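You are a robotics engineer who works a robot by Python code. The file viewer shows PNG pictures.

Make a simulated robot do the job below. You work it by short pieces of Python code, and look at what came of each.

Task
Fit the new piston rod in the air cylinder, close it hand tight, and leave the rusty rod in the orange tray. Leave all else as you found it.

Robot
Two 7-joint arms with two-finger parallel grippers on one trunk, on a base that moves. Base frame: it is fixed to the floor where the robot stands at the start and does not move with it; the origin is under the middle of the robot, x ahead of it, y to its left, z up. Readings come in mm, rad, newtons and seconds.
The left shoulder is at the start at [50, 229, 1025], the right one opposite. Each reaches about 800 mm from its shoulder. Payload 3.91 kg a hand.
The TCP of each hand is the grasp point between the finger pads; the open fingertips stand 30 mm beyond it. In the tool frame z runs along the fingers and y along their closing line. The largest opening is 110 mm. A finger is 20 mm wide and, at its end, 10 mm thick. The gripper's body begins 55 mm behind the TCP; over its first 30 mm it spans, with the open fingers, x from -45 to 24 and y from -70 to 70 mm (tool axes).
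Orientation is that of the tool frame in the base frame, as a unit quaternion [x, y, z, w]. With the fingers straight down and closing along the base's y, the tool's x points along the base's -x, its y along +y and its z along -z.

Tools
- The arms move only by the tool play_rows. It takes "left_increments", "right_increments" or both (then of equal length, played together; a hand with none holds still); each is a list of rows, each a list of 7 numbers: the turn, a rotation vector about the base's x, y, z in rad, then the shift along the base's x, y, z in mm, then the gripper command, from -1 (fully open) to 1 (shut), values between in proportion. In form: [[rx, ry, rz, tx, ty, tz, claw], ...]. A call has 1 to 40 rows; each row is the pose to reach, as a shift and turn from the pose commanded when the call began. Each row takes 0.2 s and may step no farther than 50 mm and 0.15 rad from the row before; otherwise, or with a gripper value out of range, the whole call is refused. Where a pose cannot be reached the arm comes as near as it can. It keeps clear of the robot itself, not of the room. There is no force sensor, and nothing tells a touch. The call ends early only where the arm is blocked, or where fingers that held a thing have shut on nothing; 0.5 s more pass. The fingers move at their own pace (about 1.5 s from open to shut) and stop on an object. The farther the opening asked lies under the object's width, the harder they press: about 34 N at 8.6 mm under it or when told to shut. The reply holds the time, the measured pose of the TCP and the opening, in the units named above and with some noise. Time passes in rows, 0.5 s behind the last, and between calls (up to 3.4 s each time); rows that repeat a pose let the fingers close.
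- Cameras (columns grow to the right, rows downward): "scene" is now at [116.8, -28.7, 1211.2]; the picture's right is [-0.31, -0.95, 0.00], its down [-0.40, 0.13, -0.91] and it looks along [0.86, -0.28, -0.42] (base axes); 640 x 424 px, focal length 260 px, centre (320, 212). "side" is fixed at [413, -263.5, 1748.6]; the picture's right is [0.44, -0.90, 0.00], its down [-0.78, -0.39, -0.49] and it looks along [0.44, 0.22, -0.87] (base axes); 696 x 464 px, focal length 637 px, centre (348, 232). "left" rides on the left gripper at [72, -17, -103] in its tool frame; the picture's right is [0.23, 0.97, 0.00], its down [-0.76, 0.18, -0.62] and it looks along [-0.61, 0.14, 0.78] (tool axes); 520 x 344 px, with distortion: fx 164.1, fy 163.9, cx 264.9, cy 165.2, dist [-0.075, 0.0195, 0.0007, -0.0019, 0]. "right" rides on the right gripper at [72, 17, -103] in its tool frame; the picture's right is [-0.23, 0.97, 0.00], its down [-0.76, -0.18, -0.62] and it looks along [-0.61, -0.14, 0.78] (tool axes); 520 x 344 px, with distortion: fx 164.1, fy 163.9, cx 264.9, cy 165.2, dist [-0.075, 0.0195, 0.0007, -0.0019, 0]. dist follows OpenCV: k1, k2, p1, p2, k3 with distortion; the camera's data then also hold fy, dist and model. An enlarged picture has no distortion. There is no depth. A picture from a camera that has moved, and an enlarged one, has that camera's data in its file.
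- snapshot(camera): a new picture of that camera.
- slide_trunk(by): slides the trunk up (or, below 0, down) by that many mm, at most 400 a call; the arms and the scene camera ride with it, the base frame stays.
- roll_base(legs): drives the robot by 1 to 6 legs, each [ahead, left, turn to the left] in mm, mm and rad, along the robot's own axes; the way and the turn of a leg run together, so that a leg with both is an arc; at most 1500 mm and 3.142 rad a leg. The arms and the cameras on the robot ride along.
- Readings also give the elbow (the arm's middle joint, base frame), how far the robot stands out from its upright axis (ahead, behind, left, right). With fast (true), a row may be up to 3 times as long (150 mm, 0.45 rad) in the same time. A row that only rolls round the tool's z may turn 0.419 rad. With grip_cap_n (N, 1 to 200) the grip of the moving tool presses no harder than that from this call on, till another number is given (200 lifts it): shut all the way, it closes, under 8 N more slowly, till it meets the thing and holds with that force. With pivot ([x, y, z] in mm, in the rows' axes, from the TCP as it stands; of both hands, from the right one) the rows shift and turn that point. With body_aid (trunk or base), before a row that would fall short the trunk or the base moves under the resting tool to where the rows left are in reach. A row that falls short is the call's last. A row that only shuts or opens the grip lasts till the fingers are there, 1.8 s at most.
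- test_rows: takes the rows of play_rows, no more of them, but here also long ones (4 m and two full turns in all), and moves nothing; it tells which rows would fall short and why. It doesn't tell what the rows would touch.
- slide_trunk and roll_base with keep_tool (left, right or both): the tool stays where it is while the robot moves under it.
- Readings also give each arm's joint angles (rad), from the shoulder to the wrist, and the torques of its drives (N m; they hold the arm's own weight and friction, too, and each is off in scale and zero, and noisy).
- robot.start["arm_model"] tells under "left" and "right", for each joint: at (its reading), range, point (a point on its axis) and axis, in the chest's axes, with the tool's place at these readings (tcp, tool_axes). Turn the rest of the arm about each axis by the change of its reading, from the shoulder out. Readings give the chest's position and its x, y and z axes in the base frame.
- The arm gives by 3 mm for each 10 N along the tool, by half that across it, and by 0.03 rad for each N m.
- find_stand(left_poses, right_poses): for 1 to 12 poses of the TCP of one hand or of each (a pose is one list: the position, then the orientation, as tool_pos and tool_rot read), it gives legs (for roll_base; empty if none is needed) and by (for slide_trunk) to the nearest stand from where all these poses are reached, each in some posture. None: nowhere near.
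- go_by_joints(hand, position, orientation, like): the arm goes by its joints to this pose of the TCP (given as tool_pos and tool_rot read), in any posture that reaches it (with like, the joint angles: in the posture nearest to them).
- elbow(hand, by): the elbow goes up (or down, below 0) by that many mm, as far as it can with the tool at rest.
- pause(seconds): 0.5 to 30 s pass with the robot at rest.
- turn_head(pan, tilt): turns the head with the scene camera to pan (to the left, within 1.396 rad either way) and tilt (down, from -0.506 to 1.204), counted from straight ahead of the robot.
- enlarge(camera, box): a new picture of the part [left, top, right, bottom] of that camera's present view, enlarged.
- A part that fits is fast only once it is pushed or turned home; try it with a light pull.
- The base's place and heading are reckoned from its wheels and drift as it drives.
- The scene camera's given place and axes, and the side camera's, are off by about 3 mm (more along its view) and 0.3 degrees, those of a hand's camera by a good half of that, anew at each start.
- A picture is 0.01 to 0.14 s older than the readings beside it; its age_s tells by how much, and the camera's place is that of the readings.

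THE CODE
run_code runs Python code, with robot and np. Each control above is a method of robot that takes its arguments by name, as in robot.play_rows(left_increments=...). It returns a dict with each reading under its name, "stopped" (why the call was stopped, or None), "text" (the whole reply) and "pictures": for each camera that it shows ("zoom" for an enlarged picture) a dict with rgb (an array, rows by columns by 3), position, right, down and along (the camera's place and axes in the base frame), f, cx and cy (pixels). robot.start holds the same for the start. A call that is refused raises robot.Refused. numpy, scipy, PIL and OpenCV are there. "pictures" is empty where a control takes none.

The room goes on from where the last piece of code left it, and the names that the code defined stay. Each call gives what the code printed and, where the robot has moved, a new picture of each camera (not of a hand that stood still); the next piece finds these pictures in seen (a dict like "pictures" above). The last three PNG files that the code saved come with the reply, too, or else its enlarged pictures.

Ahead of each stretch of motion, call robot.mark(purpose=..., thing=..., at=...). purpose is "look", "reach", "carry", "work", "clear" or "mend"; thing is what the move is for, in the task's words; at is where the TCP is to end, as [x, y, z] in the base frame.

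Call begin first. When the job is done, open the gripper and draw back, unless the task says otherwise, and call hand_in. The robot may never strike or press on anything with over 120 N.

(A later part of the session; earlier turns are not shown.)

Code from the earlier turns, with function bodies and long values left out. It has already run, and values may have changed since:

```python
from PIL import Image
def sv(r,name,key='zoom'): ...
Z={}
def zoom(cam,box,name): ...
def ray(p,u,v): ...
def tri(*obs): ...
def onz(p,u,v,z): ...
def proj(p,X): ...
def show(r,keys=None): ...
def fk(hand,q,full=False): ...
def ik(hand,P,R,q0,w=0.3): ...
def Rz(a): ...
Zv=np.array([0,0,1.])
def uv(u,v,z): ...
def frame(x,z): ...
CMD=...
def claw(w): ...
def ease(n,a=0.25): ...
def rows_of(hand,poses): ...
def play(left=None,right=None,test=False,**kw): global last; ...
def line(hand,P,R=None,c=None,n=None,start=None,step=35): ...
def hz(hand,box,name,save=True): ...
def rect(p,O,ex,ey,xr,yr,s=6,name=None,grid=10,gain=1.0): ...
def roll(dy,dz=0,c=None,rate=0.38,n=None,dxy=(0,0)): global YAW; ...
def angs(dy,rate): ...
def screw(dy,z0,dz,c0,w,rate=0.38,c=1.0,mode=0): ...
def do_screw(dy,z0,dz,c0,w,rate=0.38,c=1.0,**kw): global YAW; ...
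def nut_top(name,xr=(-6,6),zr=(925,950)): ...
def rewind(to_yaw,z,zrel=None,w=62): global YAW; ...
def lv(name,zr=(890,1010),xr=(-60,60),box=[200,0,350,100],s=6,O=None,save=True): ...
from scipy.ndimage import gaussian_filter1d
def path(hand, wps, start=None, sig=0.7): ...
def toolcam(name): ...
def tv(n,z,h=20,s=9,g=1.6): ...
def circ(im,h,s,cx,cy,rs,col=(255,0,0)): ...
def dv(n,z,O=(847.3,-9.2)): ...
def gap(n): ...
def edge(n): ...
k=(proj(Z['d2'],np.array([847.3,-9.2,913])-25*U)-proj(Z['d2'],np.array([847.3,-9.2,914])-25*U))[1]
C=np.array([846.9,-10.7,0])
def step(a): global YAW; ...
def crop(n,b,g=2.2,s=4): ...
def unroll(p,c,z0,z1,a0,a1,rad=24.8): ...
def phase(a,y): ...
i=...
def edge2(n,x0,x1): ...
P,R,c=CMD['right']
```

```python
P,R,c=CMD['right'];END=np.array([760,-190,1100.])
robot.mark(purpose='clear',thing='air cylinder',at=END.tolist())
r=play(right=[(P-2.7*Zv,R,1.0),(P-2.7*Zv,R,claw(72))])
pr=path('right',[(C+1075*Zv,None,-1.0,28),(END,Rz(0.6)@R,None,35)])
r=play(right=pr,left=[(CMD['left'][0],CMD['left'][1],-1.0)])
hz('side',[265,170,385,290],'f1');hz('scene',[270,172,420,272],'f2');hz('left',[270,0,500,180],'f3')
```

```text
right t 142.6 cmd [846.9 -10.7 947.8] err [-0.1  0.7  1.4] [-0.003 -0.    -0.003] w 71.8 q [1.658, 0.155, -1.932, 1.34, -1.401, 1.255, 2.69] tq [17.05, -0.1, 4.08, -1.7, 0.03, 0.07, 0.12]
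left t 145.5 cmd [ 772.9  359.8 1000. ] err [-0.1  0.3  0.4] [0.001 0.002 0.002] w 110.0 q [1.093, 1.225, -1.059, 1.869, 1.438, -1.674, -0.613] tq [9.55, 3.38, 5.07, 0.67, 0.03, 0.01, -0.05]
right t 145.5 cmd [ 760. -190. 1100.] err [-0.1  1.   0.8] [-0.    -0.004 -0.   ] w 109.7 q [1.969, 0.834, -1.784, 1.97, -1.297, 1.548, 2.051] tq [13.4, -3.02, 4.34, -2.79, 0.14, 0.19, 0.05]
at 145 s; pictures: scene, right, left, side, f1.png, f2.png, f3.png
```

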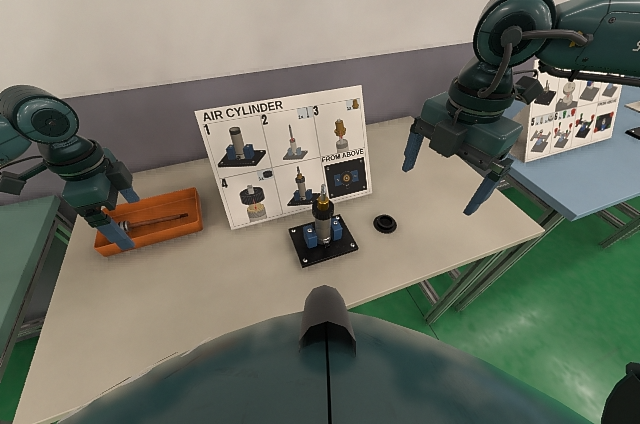

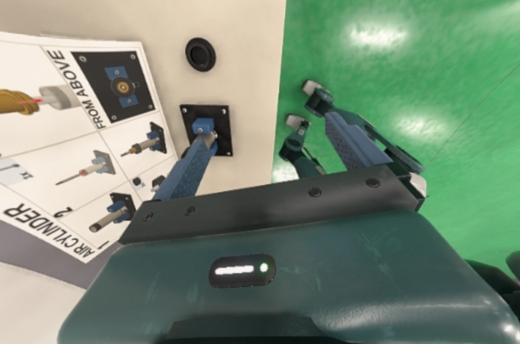

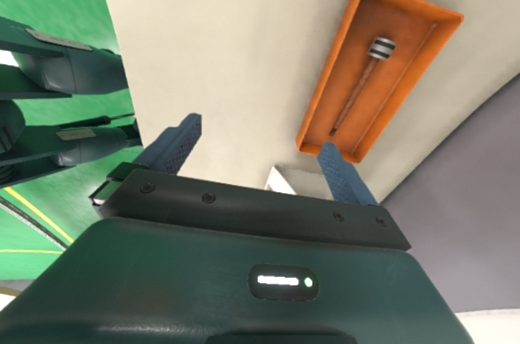

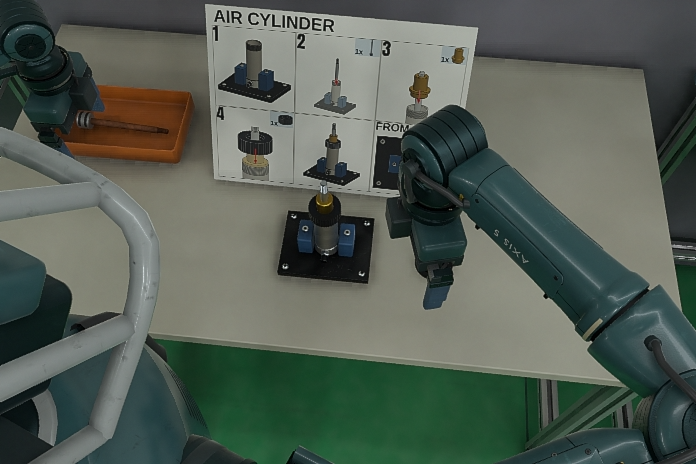

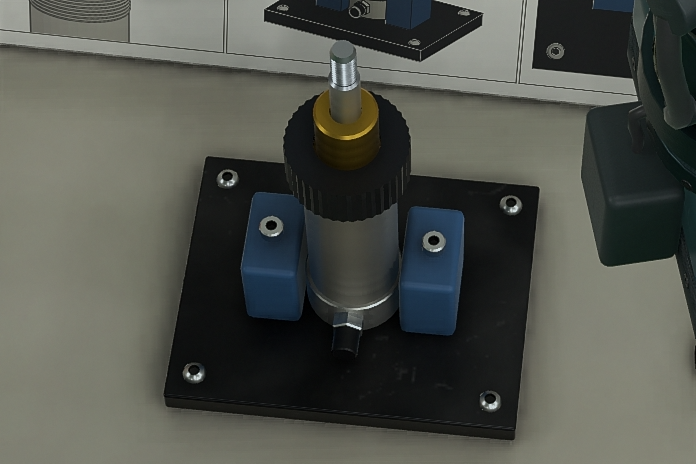

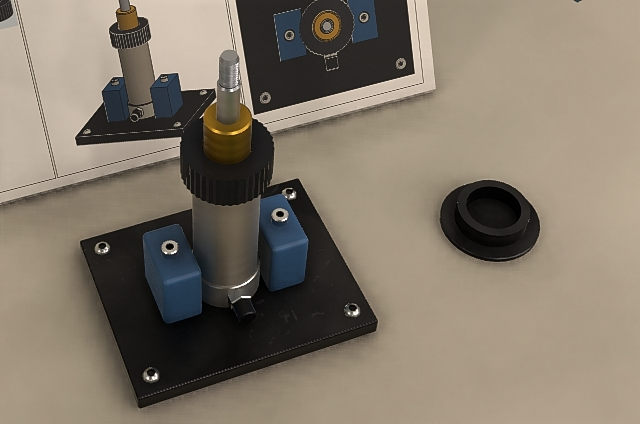

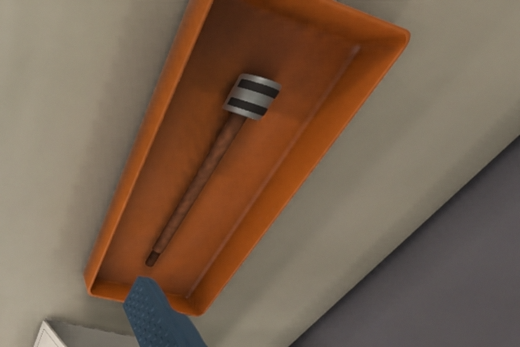

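Request:
hand_in()

```text
Handed in.
```

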